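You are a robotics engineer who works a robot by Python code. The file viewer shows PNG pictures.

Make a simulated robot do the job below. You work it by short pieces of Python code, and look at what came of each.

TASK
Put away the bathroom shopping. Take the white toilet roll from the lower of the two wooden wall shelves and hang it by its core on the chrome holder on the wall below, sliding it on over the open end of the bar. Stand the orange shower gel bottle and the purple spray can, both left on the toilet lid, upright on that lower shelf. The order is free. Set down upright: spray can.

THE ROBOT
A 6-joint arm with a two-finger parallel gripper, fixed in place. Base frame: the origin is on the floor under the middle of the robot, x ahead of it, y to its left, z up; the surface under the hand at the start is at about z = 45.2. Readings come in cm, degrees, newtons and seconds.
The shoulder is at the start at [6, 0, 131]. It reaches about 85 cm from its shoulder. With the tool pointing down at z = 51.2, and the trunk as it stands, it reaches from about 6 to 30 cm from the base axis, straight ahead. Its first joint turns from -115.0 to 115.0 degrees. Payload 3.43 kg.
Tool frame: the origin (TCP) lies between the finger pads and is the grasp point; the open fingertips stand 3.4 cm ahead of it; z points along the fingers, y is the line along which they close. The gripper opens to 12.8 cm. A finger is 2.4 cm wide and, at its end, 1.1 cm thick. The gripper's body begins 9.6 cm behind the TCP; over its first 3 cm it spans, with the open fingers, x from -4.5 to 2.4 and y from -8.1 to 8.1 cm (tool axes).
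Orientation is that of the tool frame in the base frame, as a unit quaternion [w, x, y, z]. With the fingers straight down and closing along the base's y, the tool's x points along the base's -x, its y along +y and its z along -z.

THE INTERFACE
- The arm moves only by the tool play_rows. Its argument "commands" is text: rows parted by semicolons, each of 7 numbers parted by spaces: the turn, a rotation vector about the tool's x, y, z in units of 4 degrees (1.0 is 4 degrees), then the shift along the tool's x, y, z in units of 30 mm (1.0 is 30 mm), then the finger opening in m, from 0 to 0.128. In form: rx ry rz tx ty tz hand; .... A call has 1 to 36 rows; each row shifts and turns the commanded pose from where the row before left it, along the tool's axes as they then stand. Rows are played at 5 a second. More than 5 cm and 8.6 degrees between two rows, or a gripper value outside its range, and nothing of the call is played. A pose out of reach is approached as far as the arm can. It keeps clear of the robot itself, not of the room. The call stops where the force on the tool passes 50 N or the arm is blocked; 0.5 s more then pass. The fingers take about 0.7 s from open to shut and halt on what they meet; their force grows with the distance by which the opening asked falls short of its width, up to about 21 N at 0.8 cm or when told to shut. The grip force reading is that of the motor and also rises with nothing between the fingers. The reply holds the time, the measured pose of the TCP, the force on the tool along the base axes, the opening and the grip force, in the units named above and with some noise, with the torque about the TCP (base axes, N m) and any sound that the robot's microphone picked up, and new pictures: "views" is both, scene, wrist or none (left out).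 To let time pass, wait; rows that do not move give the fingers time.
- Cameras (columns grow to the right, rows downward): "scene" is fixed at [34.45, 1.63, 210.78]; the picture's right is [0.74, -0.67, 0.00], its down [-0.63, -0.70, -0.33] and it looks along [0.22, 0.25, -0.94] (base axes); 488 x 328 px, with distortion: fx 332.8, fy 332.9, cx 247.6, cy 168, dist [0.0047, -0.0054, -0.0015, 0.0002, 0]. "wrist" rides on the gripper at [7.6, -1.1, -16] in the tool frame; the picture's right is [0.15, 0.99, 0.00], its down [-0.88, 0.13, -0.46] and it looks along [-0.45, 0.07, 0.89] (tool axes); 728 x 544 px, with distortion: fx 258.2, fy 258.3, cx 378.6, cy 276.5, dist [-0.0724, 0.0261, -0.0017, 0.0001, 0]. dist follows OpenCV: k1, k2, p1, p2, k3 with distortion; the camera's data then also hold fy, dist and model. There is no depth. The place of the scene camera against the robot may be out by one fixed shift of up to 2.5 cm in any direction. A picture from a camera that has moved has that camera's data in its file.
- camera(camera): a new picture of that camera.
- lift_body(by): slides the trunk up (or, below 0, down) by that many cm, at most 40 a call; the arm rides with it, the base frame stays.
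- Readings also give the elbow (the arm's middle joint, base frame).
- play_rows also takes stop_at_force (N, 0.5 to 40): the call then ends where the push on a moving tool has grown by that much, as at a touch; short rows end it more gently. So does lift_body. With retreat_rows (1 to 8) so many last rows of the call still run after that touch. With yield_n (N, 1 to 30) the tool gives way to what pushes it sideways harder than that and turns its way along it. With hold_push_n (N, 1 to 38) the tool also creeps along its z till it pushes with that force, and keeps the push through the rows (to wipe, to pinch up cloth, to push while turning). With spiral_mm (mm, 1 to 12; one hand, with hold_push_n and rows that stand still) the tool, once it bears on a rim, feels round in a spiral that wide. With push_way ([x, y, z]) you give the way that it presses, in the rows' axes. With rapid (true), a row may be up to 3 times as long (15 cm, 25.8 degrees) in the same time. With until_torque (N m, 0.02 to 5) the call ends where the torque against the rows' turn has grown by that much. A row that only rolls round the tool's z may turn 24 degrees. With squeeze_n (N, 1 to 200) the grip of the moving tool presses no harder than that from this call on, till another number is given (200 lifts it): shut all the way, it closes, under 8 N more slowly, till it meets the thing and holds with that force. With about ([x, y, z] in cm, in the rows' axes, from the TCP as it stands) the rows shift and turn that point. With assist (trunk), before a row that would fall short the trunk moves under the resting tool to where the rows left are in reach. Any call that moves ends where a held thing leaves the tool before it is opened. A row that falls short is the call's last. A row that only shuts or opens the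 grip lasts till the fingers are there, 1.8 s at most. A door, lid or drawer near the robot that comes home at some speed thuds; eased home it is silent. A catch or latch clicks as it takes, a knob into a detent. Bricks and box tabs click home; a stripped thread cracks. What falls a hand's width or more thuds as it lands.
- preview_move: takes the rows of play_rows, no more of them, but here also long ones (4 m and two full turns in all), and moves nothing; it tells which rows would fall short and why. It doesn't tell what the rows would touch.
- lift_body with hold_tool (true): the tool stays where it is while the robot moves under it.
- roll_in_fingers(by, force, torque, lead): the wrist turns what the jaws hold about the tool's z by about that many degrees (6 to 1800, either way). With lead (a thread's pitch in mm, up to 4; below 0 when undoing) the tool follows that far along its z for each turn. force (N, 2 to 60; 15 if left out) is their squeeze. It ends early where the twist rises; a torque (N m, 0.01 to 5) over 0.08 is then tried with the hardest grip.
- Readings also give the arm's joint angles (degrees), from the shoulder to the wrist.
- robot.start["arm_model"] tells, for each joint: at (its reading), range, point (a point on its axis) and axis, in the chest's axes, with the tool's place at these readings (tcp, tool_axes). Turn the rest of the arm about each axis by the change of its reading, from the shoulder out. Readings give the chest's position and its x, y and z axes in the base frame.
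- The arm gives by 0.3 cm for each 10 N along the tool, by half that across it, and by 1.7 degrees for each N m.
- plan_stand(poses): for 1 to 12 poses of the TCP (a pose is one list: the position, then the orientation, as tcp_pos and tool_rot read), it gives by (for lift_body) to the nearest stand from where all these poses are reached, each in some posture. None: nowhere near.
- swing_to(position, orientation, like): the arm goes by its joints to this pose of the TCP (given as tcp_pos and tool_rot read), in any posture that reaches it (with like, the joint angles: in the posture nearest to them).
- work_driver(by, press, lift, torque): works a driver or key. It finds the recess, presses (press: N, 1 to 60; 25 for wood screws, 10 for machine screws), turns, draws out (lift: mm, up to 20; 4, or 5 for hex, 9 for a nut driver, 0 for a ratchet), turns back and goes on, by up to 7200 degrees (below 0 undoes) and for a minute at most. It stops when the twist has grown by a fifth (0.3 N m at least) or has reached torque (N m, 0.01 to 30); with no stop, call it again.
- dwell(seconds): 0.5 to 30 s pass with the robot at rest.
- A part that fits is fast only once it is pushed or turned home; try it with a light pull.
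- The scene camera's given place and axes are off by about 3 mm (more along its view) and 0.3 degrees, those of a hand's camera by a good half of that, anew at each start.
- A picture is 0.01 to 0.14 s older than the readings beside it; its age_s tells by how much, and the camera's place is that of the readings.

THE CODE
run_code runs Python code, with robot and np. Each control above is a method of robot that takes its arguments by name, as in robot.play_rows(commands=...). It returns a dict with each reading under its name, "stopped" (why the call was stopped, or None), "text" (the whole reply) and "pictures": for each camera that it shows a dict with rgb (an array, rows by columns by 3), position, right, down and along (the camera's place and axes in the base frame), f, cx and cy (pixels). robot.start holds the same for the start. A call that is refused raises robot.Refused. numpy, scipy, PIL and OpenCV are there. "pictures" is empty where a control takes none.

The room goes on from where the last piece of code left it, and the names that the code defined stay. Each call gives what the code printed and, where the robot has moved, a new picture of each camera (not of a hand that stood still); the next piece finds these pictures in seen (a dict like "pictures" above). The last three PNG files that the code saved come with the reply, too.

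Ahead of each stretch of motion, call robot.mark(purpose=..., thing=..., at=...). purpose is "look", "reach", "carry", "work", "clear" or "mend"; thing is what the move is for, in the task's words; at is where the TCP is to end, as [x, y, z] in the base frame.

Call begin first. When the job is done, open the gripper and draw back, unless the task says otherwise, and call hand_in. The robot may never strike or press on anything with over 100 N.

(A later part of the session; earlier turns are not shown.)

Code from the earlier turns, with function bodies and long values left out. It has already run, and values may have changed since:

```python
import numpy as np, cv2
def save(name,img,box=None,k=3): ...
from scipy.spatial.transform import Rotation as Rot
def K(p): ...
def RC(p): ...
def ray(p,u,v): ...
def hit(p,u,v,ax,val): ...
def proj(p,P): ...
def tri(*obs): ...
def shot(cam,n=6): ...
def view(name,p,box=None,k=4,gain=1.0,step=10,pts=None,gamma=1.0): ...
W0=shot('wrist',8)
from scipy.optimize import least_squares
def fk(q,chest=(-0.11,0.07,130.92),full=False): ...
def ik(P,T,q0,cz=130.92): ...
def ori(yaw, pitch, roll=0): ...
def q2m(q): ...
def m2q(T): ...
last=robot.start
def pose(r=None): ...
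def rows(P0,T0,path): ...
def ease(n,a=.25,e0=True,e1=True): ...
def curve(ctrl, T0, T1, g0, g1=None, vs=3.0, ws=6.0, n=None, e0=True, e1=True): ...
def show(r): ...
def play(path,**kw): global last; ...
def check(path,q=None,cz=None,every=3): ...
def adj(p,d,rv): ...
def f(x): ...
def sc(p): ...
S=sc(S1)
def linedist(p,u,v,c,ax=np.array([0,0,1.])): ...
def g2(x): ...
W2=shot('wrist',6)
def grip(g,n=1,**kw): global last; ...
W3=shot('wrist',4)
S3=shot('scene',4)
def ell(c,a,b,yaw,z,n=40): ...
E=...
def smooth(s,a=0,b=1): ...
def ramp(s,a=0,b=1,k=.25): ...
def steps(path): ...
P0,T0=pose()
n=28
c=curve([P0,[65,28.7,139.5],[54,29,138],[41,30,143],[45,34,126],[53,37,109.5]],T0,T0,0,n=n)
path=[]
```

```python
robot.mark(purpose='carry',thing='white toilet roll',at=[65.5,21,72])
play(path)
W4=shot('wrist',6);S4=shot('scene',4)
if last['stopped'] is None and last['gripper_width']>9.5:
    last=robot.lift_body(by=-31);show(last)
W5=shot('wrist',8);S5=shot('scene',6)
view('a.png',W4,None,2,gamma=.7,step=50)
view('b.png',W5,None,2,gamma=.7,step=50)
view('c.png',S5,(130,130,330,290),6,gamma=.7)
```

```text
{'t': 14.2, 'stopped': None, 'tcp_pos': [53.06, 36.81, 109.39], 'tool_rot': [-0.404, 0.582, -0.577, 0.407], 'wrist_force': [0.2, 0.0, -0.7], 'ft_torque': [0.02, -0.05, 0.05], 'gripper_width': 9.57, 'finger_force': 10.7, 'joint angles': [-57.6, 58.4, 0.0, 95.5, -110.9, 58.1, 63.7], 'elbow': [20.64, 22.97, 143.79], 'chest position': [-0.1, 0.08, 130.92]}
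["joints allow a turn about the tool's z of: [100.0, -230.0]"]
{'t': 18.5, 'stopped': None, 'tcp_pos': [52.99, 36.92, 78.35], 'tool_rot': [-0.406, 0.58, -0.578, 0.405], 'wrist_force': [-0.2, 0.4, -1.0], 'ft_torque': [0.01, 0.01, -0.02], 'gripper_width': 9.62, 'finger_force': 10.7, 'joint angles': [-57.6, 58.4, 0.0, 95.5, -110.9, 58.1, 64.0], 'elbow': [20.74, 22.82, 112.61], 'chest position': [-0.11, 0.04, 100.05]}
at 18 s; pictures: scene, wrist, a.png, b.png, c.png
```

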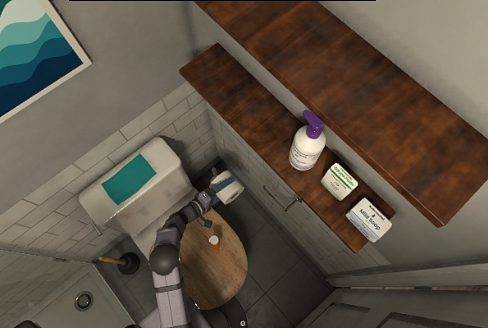

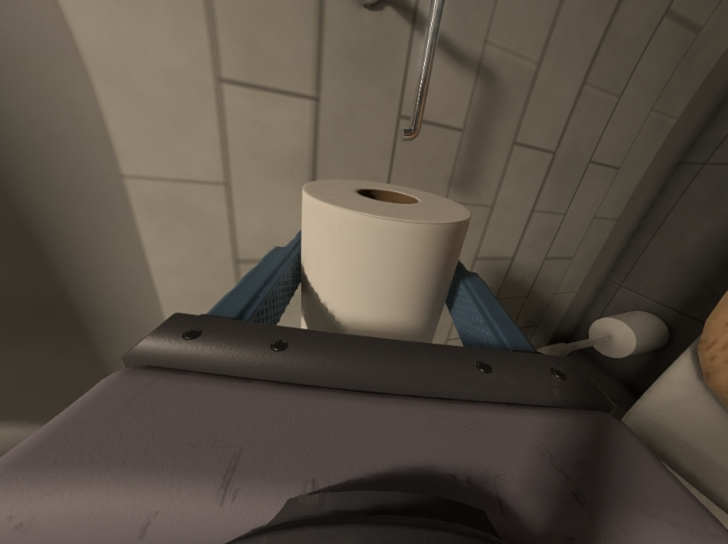

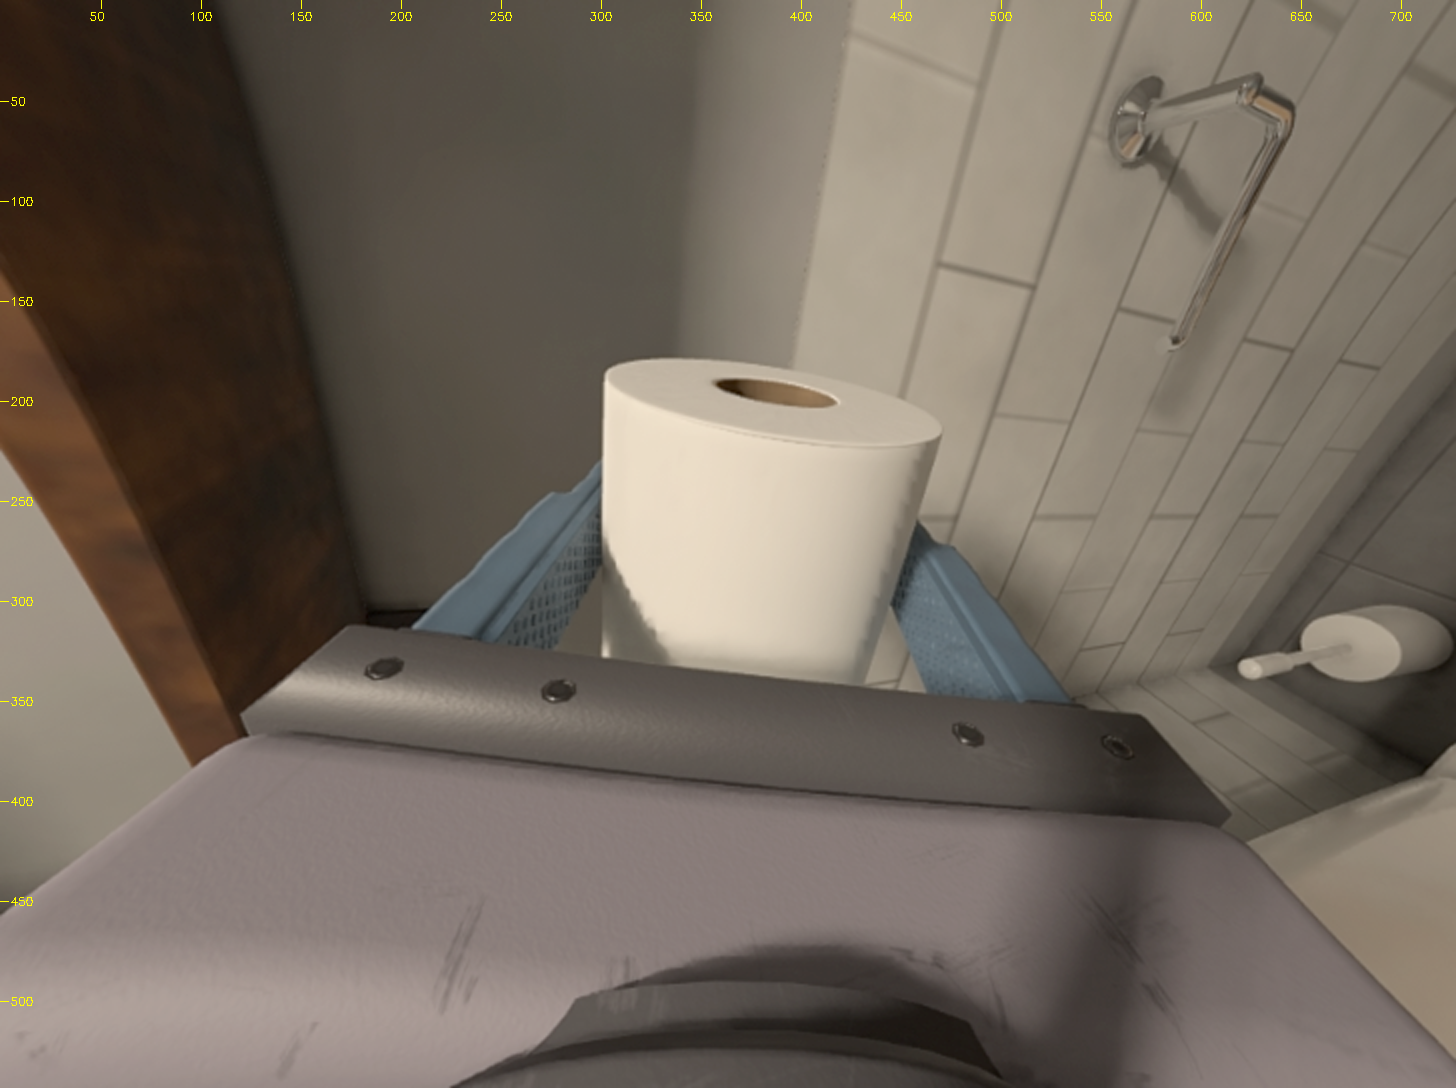

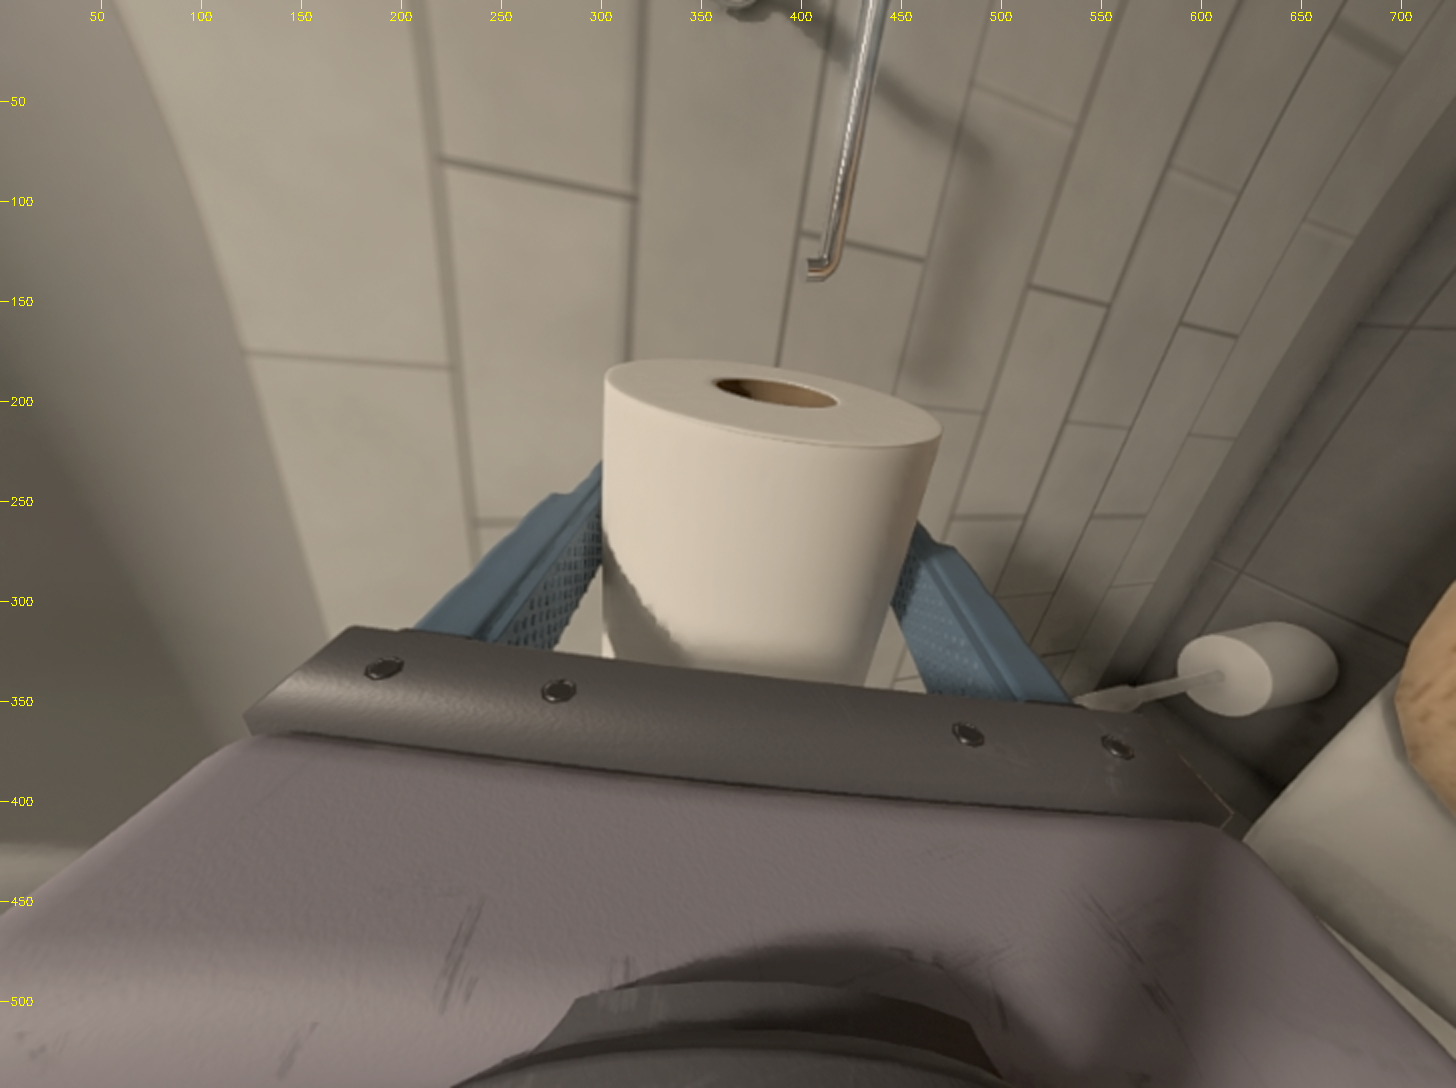

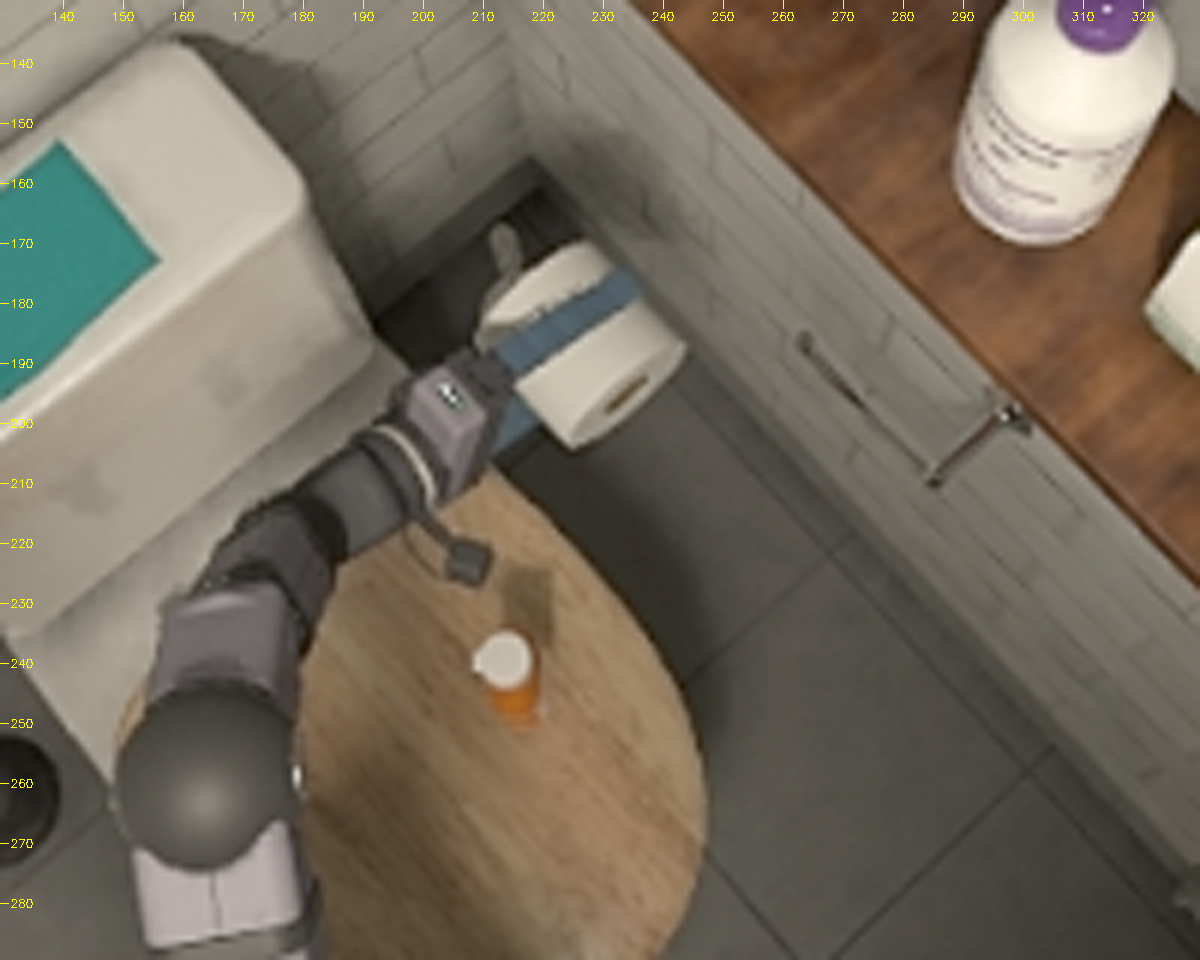

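```python
view('a.png',W4,(540,25,665,190),7,gamma=.8)
view('b.png',W5,(290,0,490,240),5,gamma=.8)
S=sc(S5)
print('tip top',tri((W4,586.5,171.3),(W5,403.3,134.5)),tri((W4,586.5,171.3),(W5,403.3,134.5),(S,263.7,186.2)))
print('bend',tri((W4,589.5,170),(W5,414,133)))
print('tile',tri((W4,559.5,154),(W5,400,115.5)),tri((W4,622,169.5),(W5,514,142.3)),tri((W4,645.3,174.5),(W5,554,151.7)))
print('corner',tri((W4,641,58),(S,284.8,209.8),(W0,354.5,258)))
def line_fit(obs,x0):
    def f(x):
        ax=np.array([x[2],1,x[3]]);ax/=np.linalg.norm(ax)
        return [linedist(p,u,v,[x[0],21,x[1]],ax) for p,u,v in obs]
    r=least_squares(f,x0);return r.x,r.fun
print(line_fit([(W4,635,72),(W4,593,162),(W5,436.5,3),(W5,416.3,122)],[65,73,0,0]))
P,T=pose()
def intool(p,u,v,x,P=None,T=None):
    if P is None:P,T=pose()
    o,d=ray(p,u,v);o=T.T@(o-P);d=T.T@d;return o+d*(x-o[0])/d[0]
for x in (4.9,5.0,5.1):print(x,[intool(W5,u,v,x) for u,v in[(357,191),(418.3,200.5),(388,189.3),(388,201.8),(388,181.8),(385,218.5)]])
print('scene face',hit(S,233.8,195,2,78.35),hit(S,243.7,187,2,78.35),hit(S,225,204,2,78.35))
```

```text
tip top (array([65.38, 27.52, 72.64]), [0.18, 0.18]) (array([65.74, 27.51, 72.4 ]), [0.26, 0.19, 0.12])
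bend (array([65.95, 27.19, 71.18]), [0.15, 0.15])
tile (array([72.73, 25.24, 70.18]), [0.03, 0.03]) (array([72.69, 25.2 , 50.38]), [0.06, 0.06]) (array([73.25, 25.04, 40.13]), [0.07, 0.07])
corner (array([65.54, 13.95, 72.5 ]), [0.15, 0.11, 0.14])
(array([66.19, 71.13, -0.03, -0.  ]), array([ 0., -0., -0.,  0.]))
4.9 [array([ 4.9 , -2.22,  1.51]), array([4.9 , 1.91, 1.47]), array([ 4.9 , -0.05,  4.44]), array([ 4.9 , -0.22, -0.64]), array([4.9 , 0.12, 9.29]), array([ 4.9, -0.5, -4.7])]
5.0 [array([ 5.  , -2.19,  0.89]), array([5.  , 1.8 , 0.85]), array([ 5.  , -0.09,  3.72]), array([ 5.  , -0.26, -1.19]), array([5.  , 0.07, 8.4 ]), array([ 5.  , -0.52, -5.1 ])]
5.1 [array([ 5.1 , -2.15,  0.28]), array([5.1 , 1.69, 0.24]), array([ 5.1 , -0.13,  3.  ]), array([ 5.1 , -0.29, -1.73]), array([5.1 , 0.02, 7.51]), array([ 5.1 , -0.55, -5.5 ])]
scene face [52.67 31.85 78.35] [58.01 31.72 78.35] [47.48 31.36 78.35]
at 18 s; pictures: a.png, b.png
```

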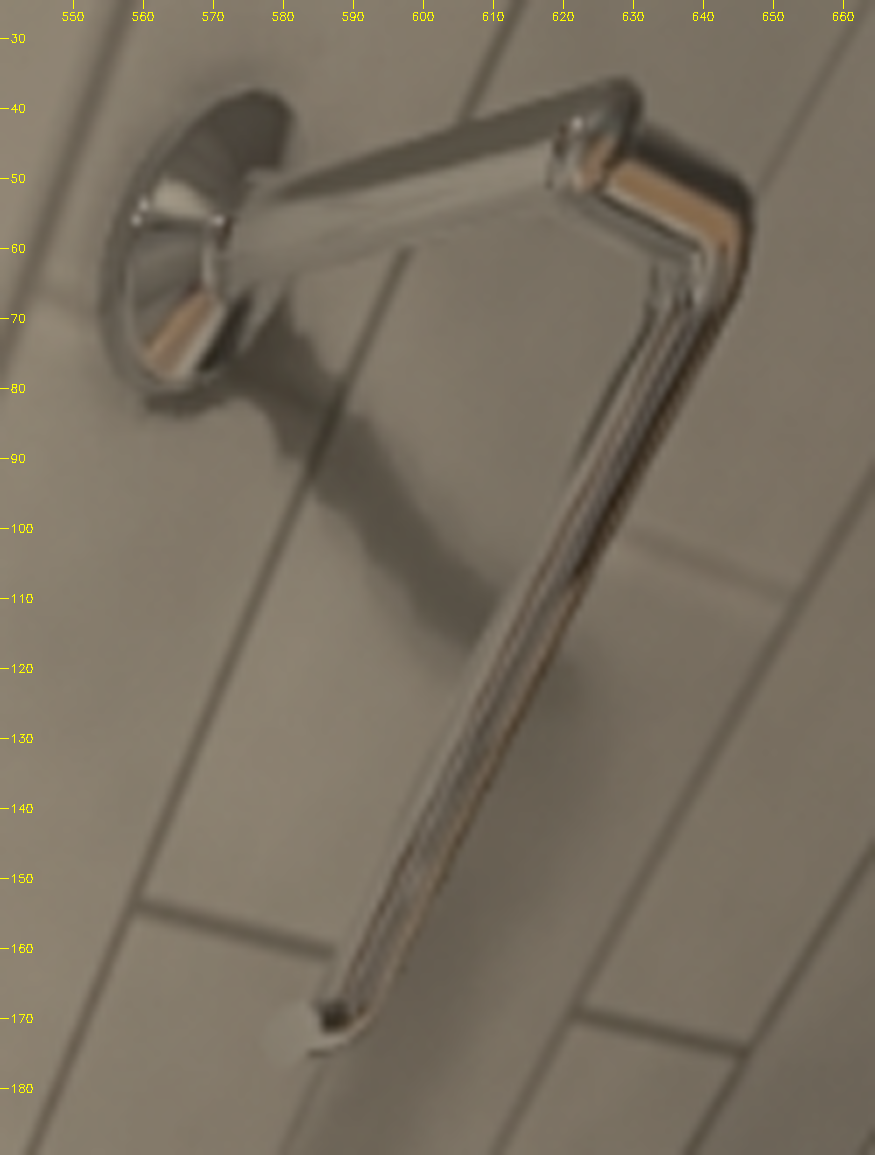

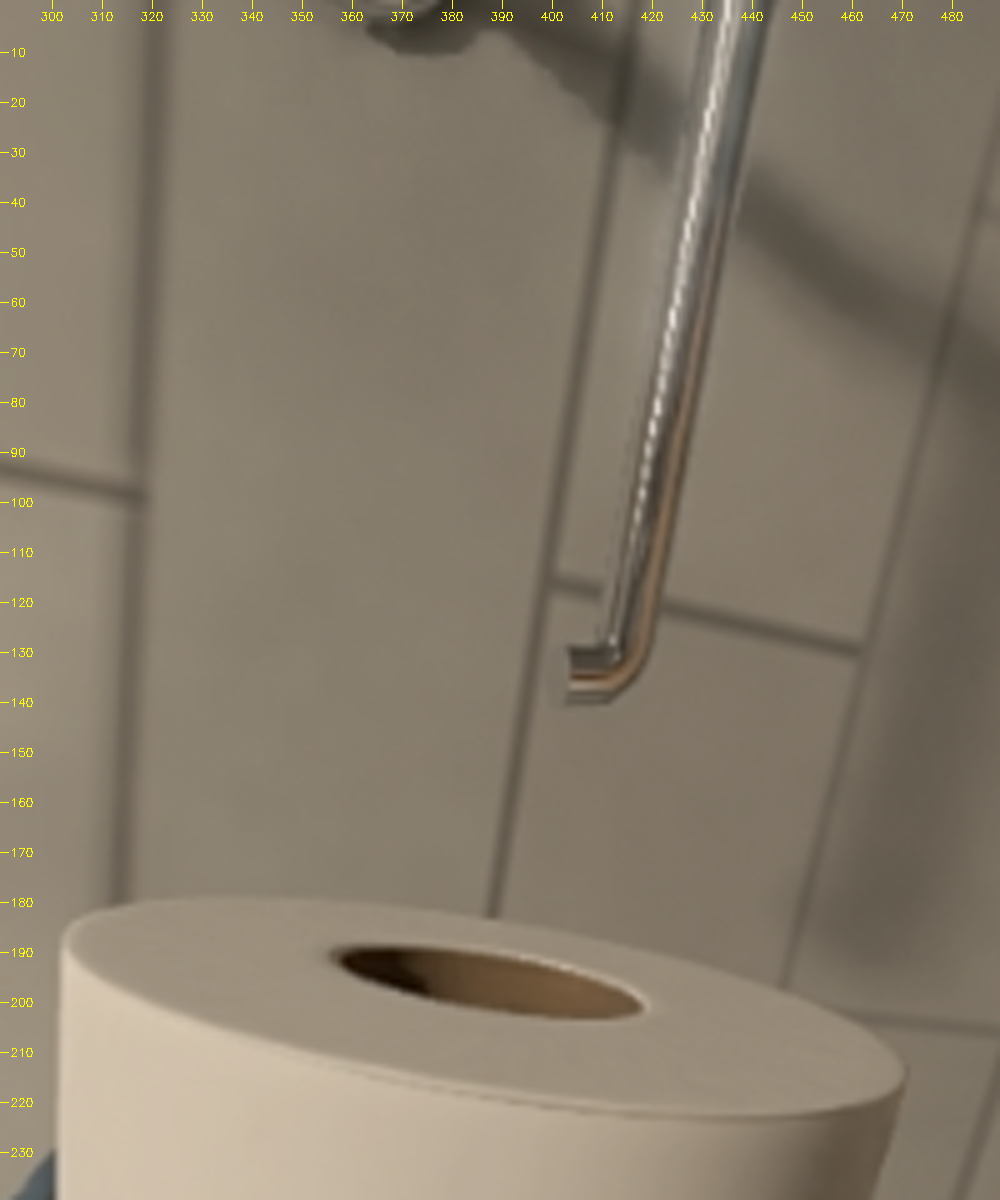

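```python
print('tip top',tri((W4,582.5,172.3),(W5,403.3,134.5)))
print(line_fit([(W4,636.3,72),(W4,593.2,163),(W5,437.3,3),(W5,416,121)],[65,73,0,0]))
P0,T0=pose();TH=ori(0,20,-90)
path=curve([P0,[62,37,73],[66,36.5,71.3],[66.05,34.4,71.3]],T0,TH,0,vs=2)
steps(path);check(path)
robot.mark(purpose='carry',thing='white toilet roll',at=[66.05,20.6,71.3])
play(path,squeeze_n=9)
W6=shot('wrist',6);S6=shot('scene',6)
P,T=pose()
bar=[[66.1,y,71.15] for y in np.arange(14,33,1.)]
view('a.png',W6,(270,0,510,260),5,gamma=.8,pts=proj(W6,bar))
view('b.png',S6,(210,140,310,230),10,gamma=.7,pts=proj(sc(S6),bar))
```

```text
tip top (array([66.1 , 27.61, 72.31]), [0.06, 0.06])
(array([66.03, 71.19, -0.04,  0.02]), array([ 0., -0.,  0.,  0.]))
n 10 max step 1.92 max turn 0.02
0 [53.6 36.9 78. ] [ -57.   59.    0.   94. -112.   58.   64.] err 0.00 elb [ 21.  23. 112.] wr [30. 37. 87.]
3 [58.1 36.9 75.4] [ -52.   67.    0.   84. -114.   54.   61.] err 0.00 elb [ 24.  23. 109.] wr [35. 37. 84.]
6 [63.2 36.4 72.7] [ -47.   75.    0.   71. -116.   50.   57.] err 0.00 elb [ 26.  22. 104.] wr [40. 36. 81.]
9 [66.  34.4 71.3] [ -43.   78.    0.   66. -119.   48.   58.] err 0.00 elb [ 28.  20. 103.] wr [42. 34. 80.]
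{'t': 20.9, 'stopped': None, 'tcp_pos': [66.13, 34.21, 71.27], 'tool_rot': [-0.406, 0.58, -0.578, 0.405], 'wrist_force': [-0.6, 0.5, -0.6], 'ft_torque': [0.0, 0.0, -0.01], 'gripper_width': 9.65, 'finger_force': 9.5, 'joint angles': [-43.2, 78.4, 0.0, 66.6, -119.7, 47.6, 57.9], 'elbow': [27.88, 20.39, 102.61], 'chest position': [-0.11, 0.05, 100.05]}
["joints allow a turn about the tool's z of: [110.0, -230.0]"]
at 21 s; pictures: scene, wrist, a.png, b.png
```

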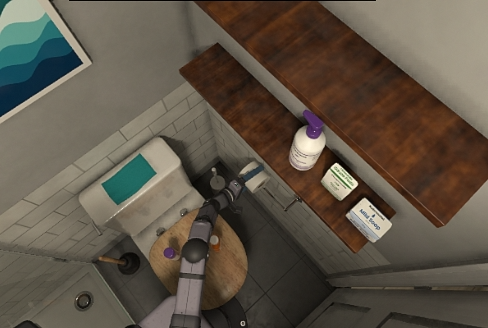

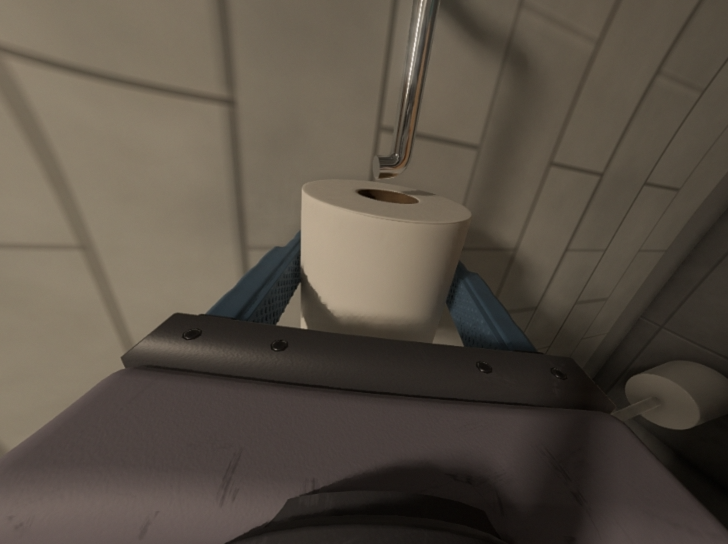

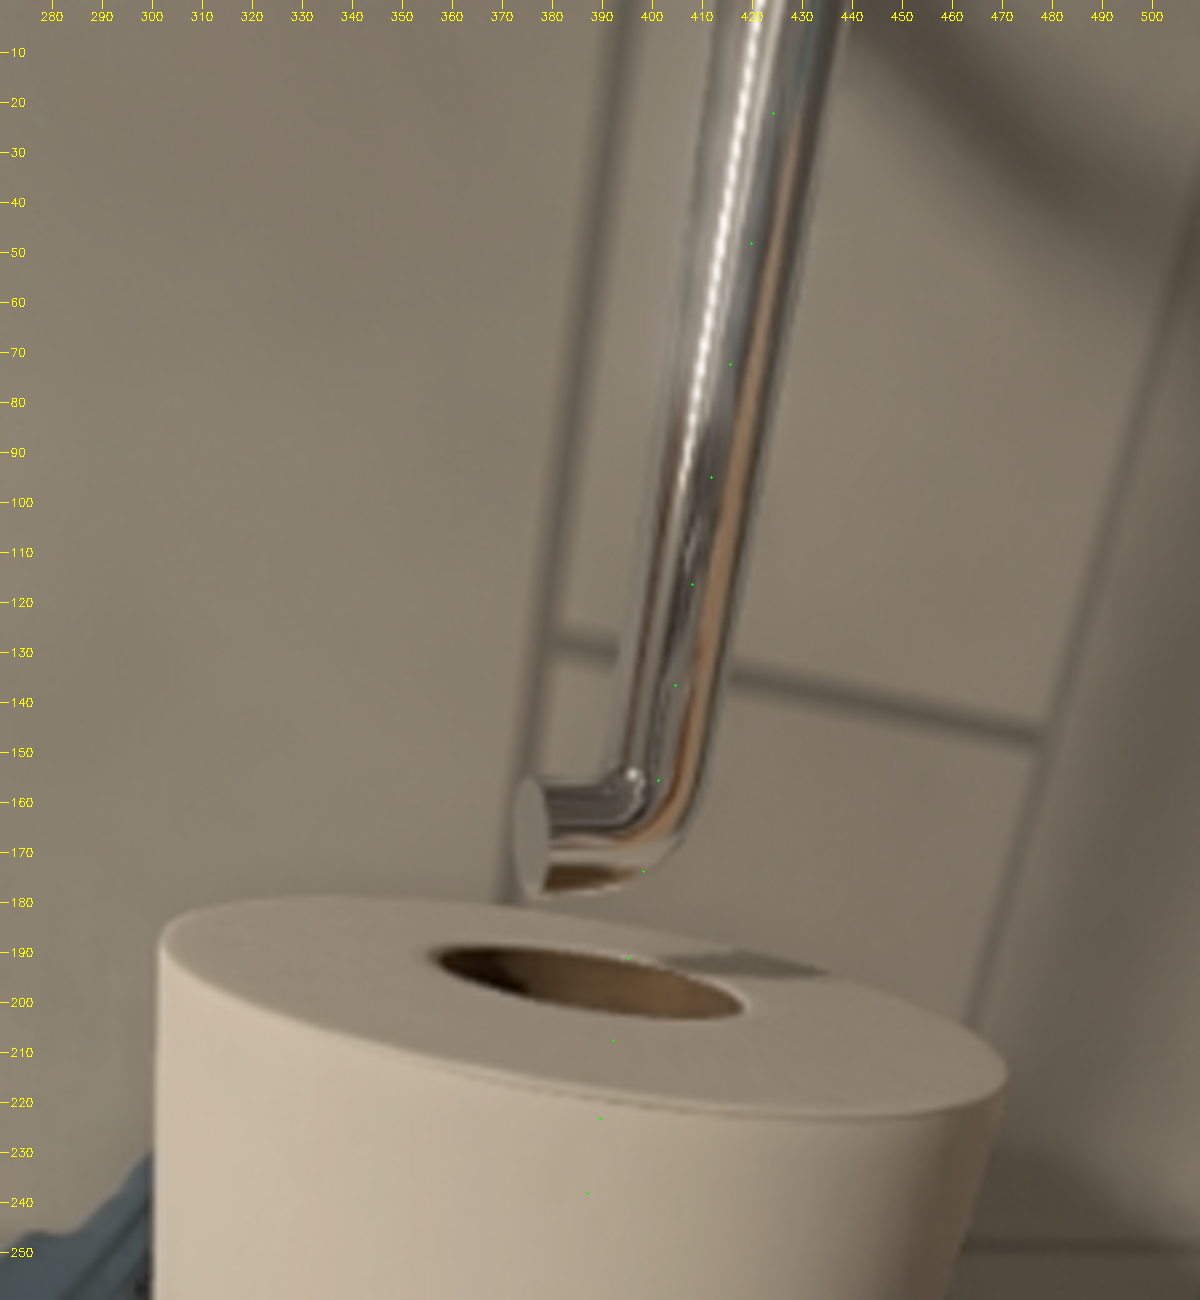

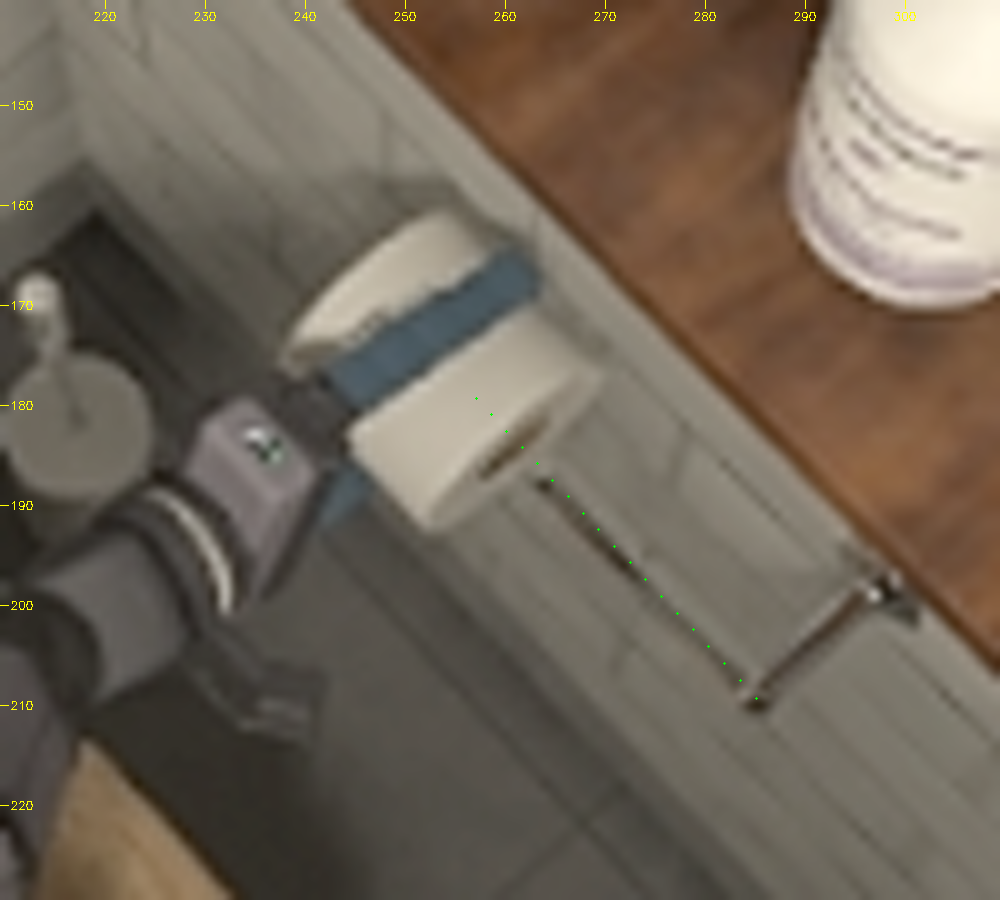

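```python
P0,T0=pose()
path=[(np.array([66.1,y,71.25]),TH,0) for y in np.linspace(P0[1],21.4,27)[1:]]
path+=[(np.array([66.1,y,z]),TH,0) for y,z in[(20.95,71.1),(20.7,70.7),(20.6,70.25),(20.6,69.85)]]
robot.mark(purpose='carry',thing='white toilet roll',at=[66.1,20.6,69.85])
play(path,stop_at_force=6)
W7=shot('wrist',4);S7=shot('scene',6)
view('b.png',S7,(220,150,320,240),10,gamma=.7)
```

```text
{'t': 27.2, 'stopped': None, 'tcp_pos': [65.96, 20.59, 69.87], 'tool_rot': [0.403, -0.579, 0.581, -0.406], 'wrist_force': [-0.6, 0.2, -1.6], 'ft_torque': [-0.03, -0.03, 0.01], 'gripper_width': 9.65, 'finger_force': 9.6, 'joint angles': [-29.8, 71.4, 0.0, 90.7, -144.7, 54.9, 79.0], 'elbow': [31.24, 14.63, 106.15], 'chest position': [-0.1, 0.05, 100.05]}
["joints allow a turn about the tool's z of: [90.0, -250.0]"]
at 27 s; pictures: scene, wrist, b.png
```

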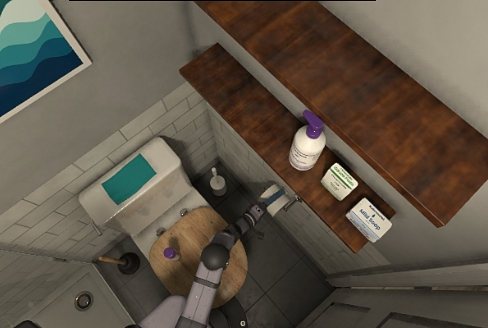

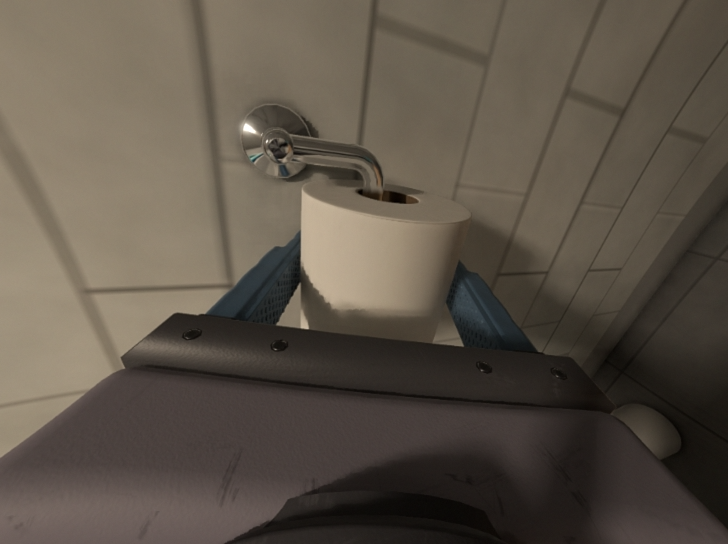

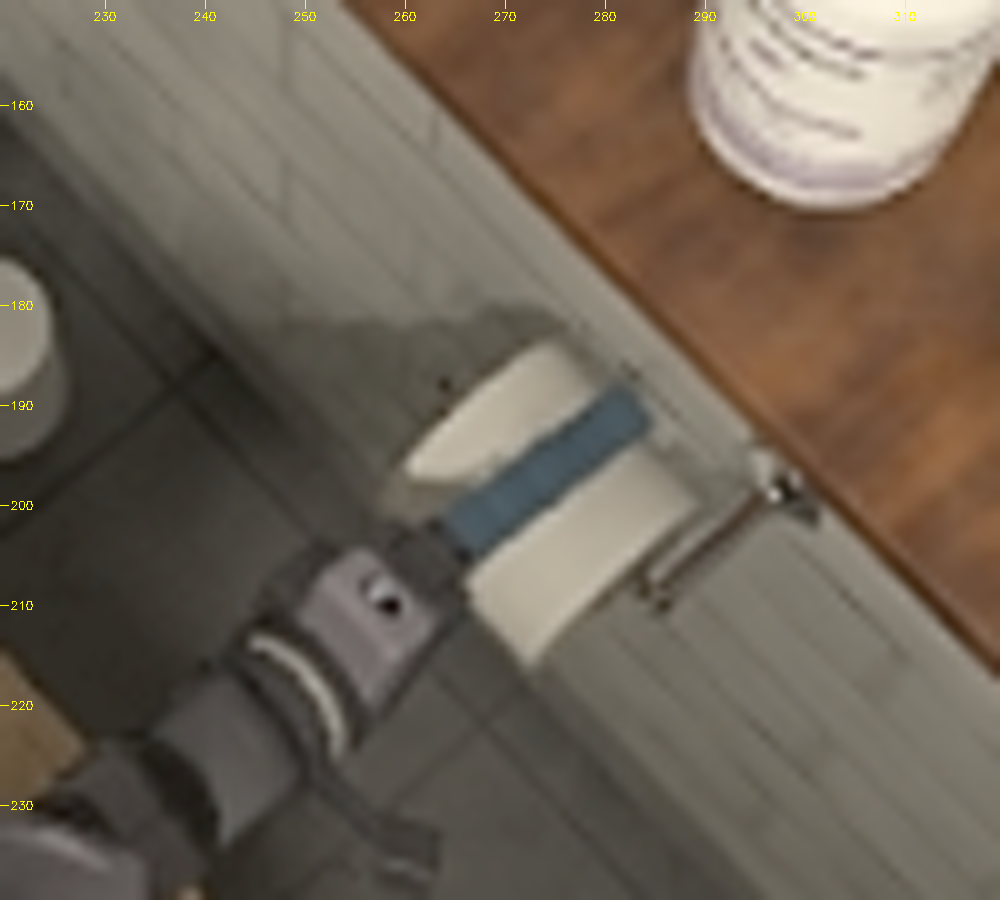

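```python
def hand_pts(g):
    p=[]
    for s in(-1,1):
        for z in np.linspace(-9.6,3.4,10):
            for x in(-1.2,1.2):
                for y in(g/2,g/2+(1.1 if z>0 else 1.7)):p.append([x,s*y,z])
    for z in(-9.6,-12,-15):
        for y in np.linspace(-8.1,8.1,9):
            for x in(-4.5,-1,2.4):p.append([x,y,z])
    for x in(6,9.8):
        for y in(-3.3,1.1):
            for z in(-15,-19):p.append([x,y,z])
    for z in(-18,-22,-26,-29):
        for a in np.arange(0,6.28,.8):p.append([4.5*np.cos(a),4.5*np.sin(a),z])
    return np.array(p)
def dcyl(X,c,r,z0,z1,ax=2):
    o=[i for i in range(3) if i!=ax];a=np.linalg.norm(X[:,o]-c,axis=1)-r;b=np.maximum(z0-X[:,ax],X[:,ax]-z1)
    return (np.hypot(np.maximum(a,0),np.maximum(b,0))+np.minimum(np.maximum(a,b),0)).min()
def clr(P,T,g):
    X=P+hand_pts(g)@T.T
    return np.array([dcyl(X,(35,25.6),3,45,63),dcyl(X,(16.6,35),2.4,45,61),dcyl(X,(66.1,69.75),5.5,15.5,25.5,1),X[:,2].min()-45.2])
cz=100.05
print([hit(W0,u,v,2,z) for z in (125,135) for u,v in[(235,58),(375,72),(395,30),(190,0)]])
for Pa,Ta,Pb,Tb in [([55,20.6,74.5],TH,[34,24.3,70],ori(52,45,0)),([52,20.6,77],ori(0,30,-85),[34,24.3,72],ori(52,55,0)),([50,20.6,78],ori(5,40,-80),[35,24.5,74],ori(52,55,0))]:
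    qa,e=ik(np.array(Pa),Ta,last['joint angles'],cz);qb,e2=ik(np.array(Pb),Tb,[-30,60,0,130,-10,-50,0],cz);print(qa,qb,e,e2)
    for s in np.linspace(0,1,9):
        P,T=fk(qa+(qb-qa)*s,(-.11,.07,cz));print('  ',P,T[:,2],clr(P,T,12.8))
```

```text
[array([ 17.14,  -2.25, 125.  ]), array([ 16.13,  15.74, 125.  ]), array([ 11.56,  17.57, 125.  ]), array([ 12.58,  -6.84, 125.  ]), array([ 19.01,   2.57, 135.  ]), array([ 18.25,  16.16, 135.  ]), array([ 14.8 ,  17.54, 135.  ]), array([ 15.57,  -0.9 , 135.  ])]
[ -38.81   57.56    0.    118.01 -140.08   66.58   86.97] [-30.55  46.48   0.   147.   -18.1  -57.53  -5.64] 2.808667752334301e-14 0.24534435413356023
   [55.  20.6 74.5] [ 0.94  0.   -0.34] [ 8.53 23.98  4.88 21.09]
   [49.7  13.75 68.19] [ 0.76 -0.22 -0.61] [ 5.28 21.83  3.75 14.91]
   [41.85  9.77 63.58] [ 0.48 -0.32 -0.81] [ 6.73 19.84 12.82 11.4 ]
   [33.56  9.41 60.94] [ 0.19 -0.28 -0.94] [ 8.69 17.81 20.14 10.43]
   [26.98 12.31 60.17] [-0.03 -0.12 -0.99] [ 8.89 15.46 24.24 11.44]
   [23.71 17.1  60.96] [-0.12  0.12 -0.98] [ 7.67 11.22 26.32 11.13]
   [24.35 21.86 62.97] [-0.05  0.36 -0.93] [ 2.97  5.52 26.54 12.62]
   [28.33 24.71 65.95] [ 0.15  0.52 -0.84] [-0.49  5.91 25.02 16.06]
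   [34.16 24.4  69.88] [ 0.43  0.56 -0.71] [ 4.94 12.42 18.57 21.4 ]
[ -40.1    44.4     0.    125.8  -135.51   52.75   87.09] [-33.8   33.66   0.   145.78 -18.46 -34.48   0.3 ] 3.541204068173353e-11 6.775745656087273e-14
   [52.  20.6 77. ] [ 0.87  0.   -0.5 ] [11.44 24.9   8.1  23.54]
   [47.59 15.65 72.73] [ 0.71 -0.16 -0.69] [ 8.46 23.42  6.86 19.69]
   [41.89 12.9  69.42] [ 0.51 -0.23 -0.83] [ 7.59 21.59 11.04 17.18]
   [36.1  12.59 67.26] [ 0.3  -0.2  -0.93] [ 8.34 19.45 17.11 16.18]
   [31.37 14.39 66.29] [ 0.14 -0.09 -0.99] [ 8.98 16.63 21.62 16.5 ]
   [28.61 17.53 66.43] [ 0.05  0.07 -1.  ] [ 6.37 12.06 24.05 17.6 ]
   [28.27 20.96 67.53] [ 0.07  0.25 -0.97] [ 3.05  8.98 24.71 18.3 ]
   [30.27 23.54 69.44] [ 0.17  0.39 -0.91] [ 3.23  9.43 23.01 20.16]
   [34.  24.3 72. ] [ 0.35  0.45 -0.82] [ 6.5  13.17 18.88 23.33]
[ -37.07   34.87    0.    129.68 -138.19   37.59   86.6 ] [-32.87  28.99   0.   144.99 -22.54 -29.38   4.01] 2.1697926856855063e-14 6.909632633154965e-11
   [50.  20.6 78. ] [ 0.76  0.07 -0.64] [11.66 27.07  8.77 24.8 ]
   [46.02 17.13 74.6 ] [ 0.63 -0.04 -0.78] [ 8.12 25.02  8.4  22.  ]
   [41.34 15.43 72.01] [ 0.46 -0.08 -0.88] [ 5.54 23.07 11.23 20.27]
   [36.82 15.5  70.35] [ 0.3  -0.05 -0.95] [ 5.26 19.8  15.62 19.58]
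   [33.22 17.03 69.63] [ 0.18  0.04 -0.98] [ 5.88 15.87 19.53 19.79]
   [31.11 19.44 69.78] [ 0.12  0.17 -0.98] [ 6.17 12.61 21.81 20.69]
   [30.79 21.99 70.67] [ 0.13  0.3  -0.95] [ 5.2  11.39 22.29 21.69]
   [32.21 23.91 72.13] [ 0.22  0.4  -0.89] [ 5.83 12.02 20.76 23.07]
   [35.  24.5 74. ] [ 0.35  0.45 -0.82] [ 8.   15.05 17.98 25.33]
at 27 s; pictures: none, as the robot has not moved
```

```python
P0,T0=pose()
n=11
c=curve([P0,P0-TH[:,2]*7,P0-TH[:,2]*12,[50,20.6,78]],T0,T0,12.8,n=n)
path=[]
for i,(P,T,g) in enumerate(c):
    s=ramp((i+1)/n,.5,1);path.append((P,ori(5*s,20+20*s,-90+10*s),12.8))
for P,T,g in path:print(P,clr(P,T,g))
steps(path);print(robot.preview_move(commands=rows(P0,T0,path))['text'])
robot.mark(purpose='clear',thing='white toilet roll',at=[50,20.6,78])
grip(12.8)
if last['gripper_width']>12.3:
    play(path)
W8=shot('wrist',6);S8=shot('scene',6)
view('b.png',S8,(220,150,320,240),10,gamma=.7)
```

```text
[65.34 20.59 70.1 ] [11.45 26.39  0.84 16.69]
[64.04 20.59 70.57] [10.5  25.81  0.84 17.16]
[62.17 20.59 71.27] [ 9.33 25.08  0.87 17.86]
[60.32 20.59 71.99] [ 8.5  24.53  1.37 18.58]
[58.49 20.59 72.77] [ 8.14 24.16  2.31 19.36]
[56.68 20.59 73.61] [ 8.47 24.25  3.6  20.19]
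[54.92 20.59 74.54] [ 9.51 24.47  5.22 21.07]
[53.22 20.59 75.58] [10.75 24.66  6.35 22.1 ]
[51.59 20.6  76.72] [11.32 25.46  7.59 23.32]
[50.51 20.6  77.57] [11.55 26.68  8.34 24.3 ]
[50.  20.6 78. ] [11.66 27.07  8.77 24.8 ]
n 11 max step 1.99 max turn 5.31
every row is in reach
{'t': 27.8, 'stopped': None, 'tcp_pos': [65.97, 20.59, 69.91], 'tool_rot': [0.404, -0.579, 0.581, -0.406], 'wrist_force': [0.2, 0.3, -0.1], 'ft_torque': [0.0, 0.01, -0.03], 'gripper_width': 12.77, 'finger_force': 0.0, 'joint angles': [-29.8, 71.4, 0.0, 90.7, -144.7, 54.9, 79.0], 'elbow': [31.24, 14.63, 106.15], 'chest position': [-0.12, 0.04, 100.06]}
['mean force: [0.16, -0.26, -0.3]', "joints allow a turn about the tool's z of: [90.0, -250.0]"]
{'t': 30.6, 'stopped': None, 'tcp_pos': [50.01, 20.79, 78.03], 'tool_rot': [0.336, -0.612, 0.667, -0.259], 'wrist_force': [-0.2, 0.7, 0.7], 'ft_torque': [0.02, 0.06, 0.0], 'gripper_width': 12.77, 'finger_force': 0.0, 'joint angles': [-37.7, 35.3, 0.0, 129.6, -137.6, 38.2, 86.7], 'elbow': [21.82, 12.11, 122.22], 'chest position': [-0.12, 0.04, 100.05]}
["joints allow a turn about the tool's z of: [80.0, -260.0]"]
at 31 s; pictures: scene, wrist, b.png
```

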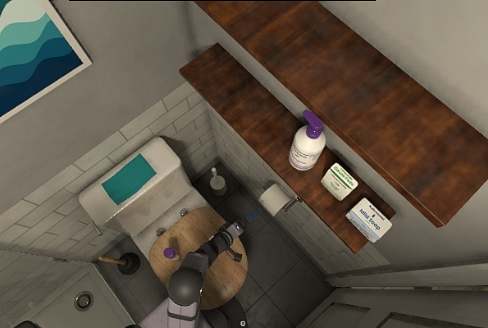

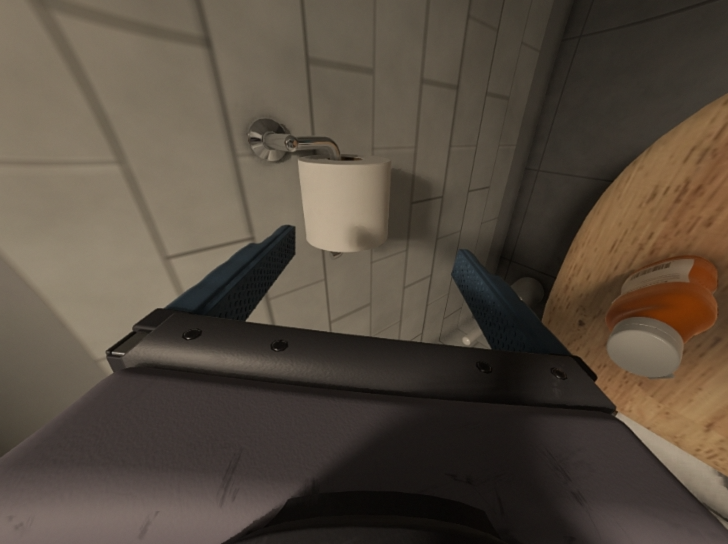

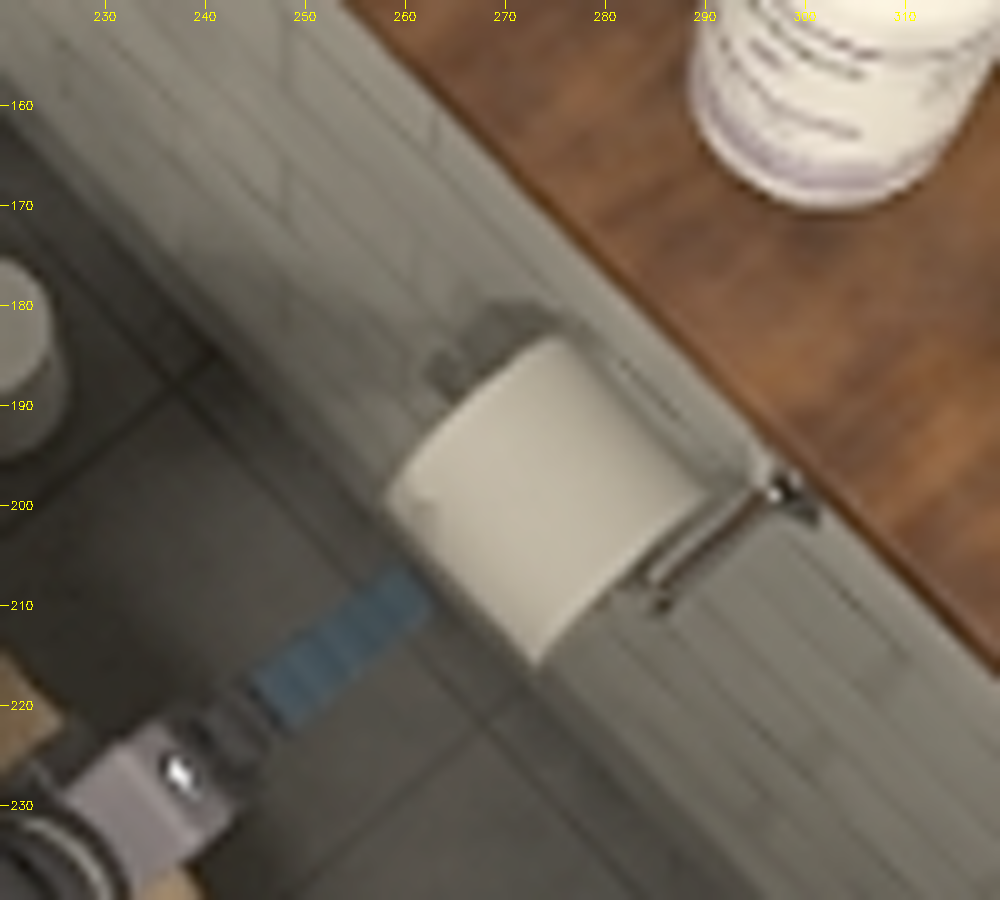

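```python
print(W8['position'])
print(tri((W8,643,352),(W0,395.6,179.6),(S,213.7,239.4)))
E=np.r_[ell((35.1,25.5),3.6,1.9,52,45.2),ell((35.1,25.5),3.6,1.9,52,57),ell((35.1,25.5),2,2,0,61)]
view('a.png',W8,(590,235,728,395),7,gamma=.8,pts=proj(W8,E))
```

```text
[38.23 11.97 88.15]
(array([35.09, 25.55, 64.65]), [0.12, 0.07, 0.11])
at 31 s; pictures: a.png
```

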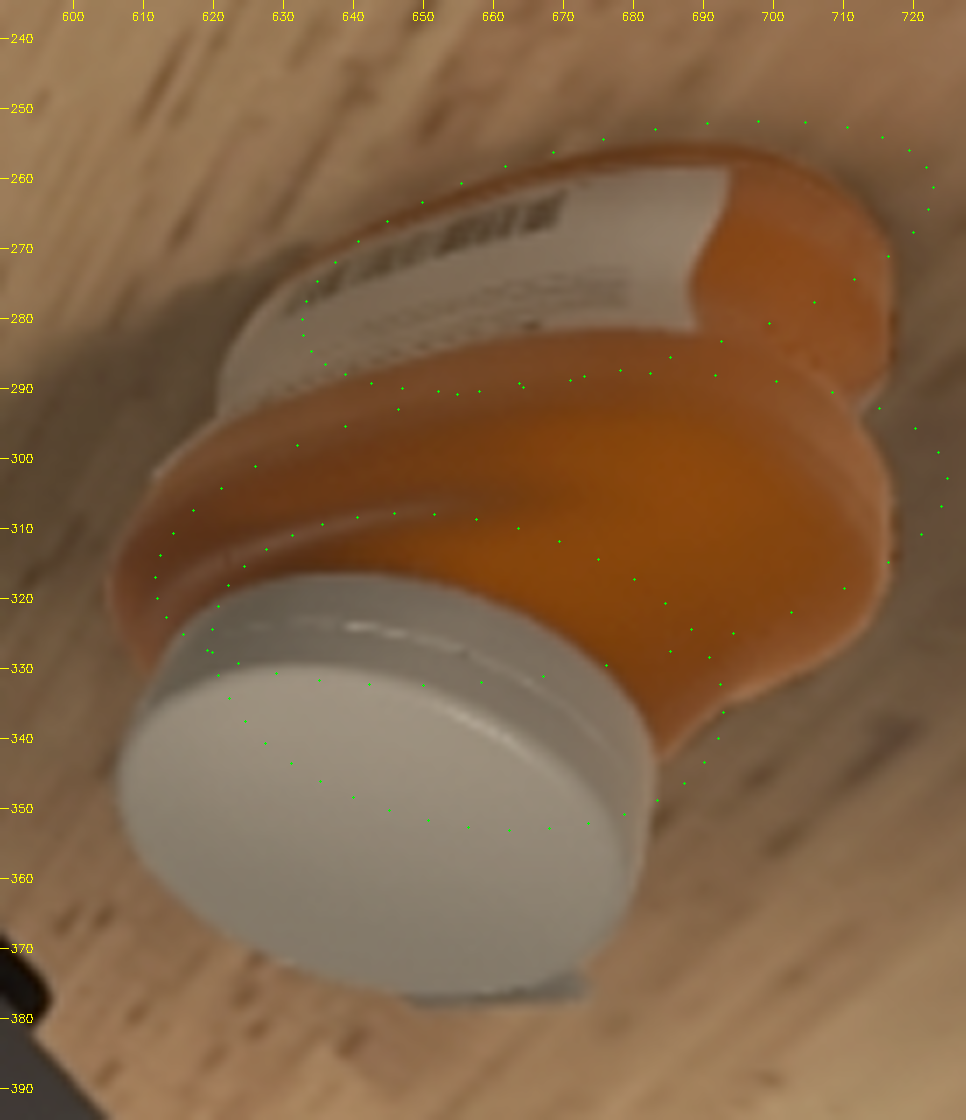

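```python
def clr(P,T,g):
    X=P+hand_pts(g)@T.T
    return np.array([min(dcyl(X,(35.1,25.55),2.1,45,64.7),dcyl(X,(35.1,25.55),3.5,45,60)),dcyl(X,(16.6,35),2.4,45,62.5),dcyl(X,(66.1,69.75),5.5,15.5,25.5,1),X[:,2].min()-45.2])
qa=np.array(last['joint angles']);Pb=np.array([35,24.5,74.]);Tb=ori(52,55,0)
qb,e=ik(Pb,Tb,[-30,60,0,130,-10,-50,0],cz);print(qb,e)
cl=np.array([clr(*fk(qa+(qb-qa)*s,(-.11,.07,cz)),12.8) for s in np.linspace(0,1,21)]);print(cl.min(0))
if cl.min()>3:
    robot.mark(purpose='reach',thing='orange shower gel bottle',at=[35.1,25.55,56])
    try:
        last=robot.swing_to(position=list(Pb),orientation=m2q(Tb),like=list(qb));show(last)
    except robot.Refused as ex: print('refused',ex)
W9=shot('wrist',6);S9=shot('scene',4)
view('a.png',W9,None,2,gamma=.7,step=50)
```

```text
[-32.87  28.99   0.   144.99 -22.54 -29.38   4.01] 6.909632633154965e-11
[ 4.2  10.45  8.28 19.43]
{'t': 34.1, 'stopped': None, 'tcp_pos': [35.03, 24.43, 74.0], 'tool_rot': [0.271, -0.418, 0.857, 0.133], 'wrist_force': [0.8, -0.2, -0.5], 'ft_torque': [0.02, -0.03, -0.01], 'gripper_width': 12.77, 'finger_force': 0.1, 'joint angles': [-33.0, 28.8, 0.0, 145.3, -22.2, -29.6, 3.8], 'elbow': [20.45, 9.38, 124.37], 'chest position': [0.03, -0.01, 99.87]}
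at 34 s; pictures: scene, wrist, a.png
```

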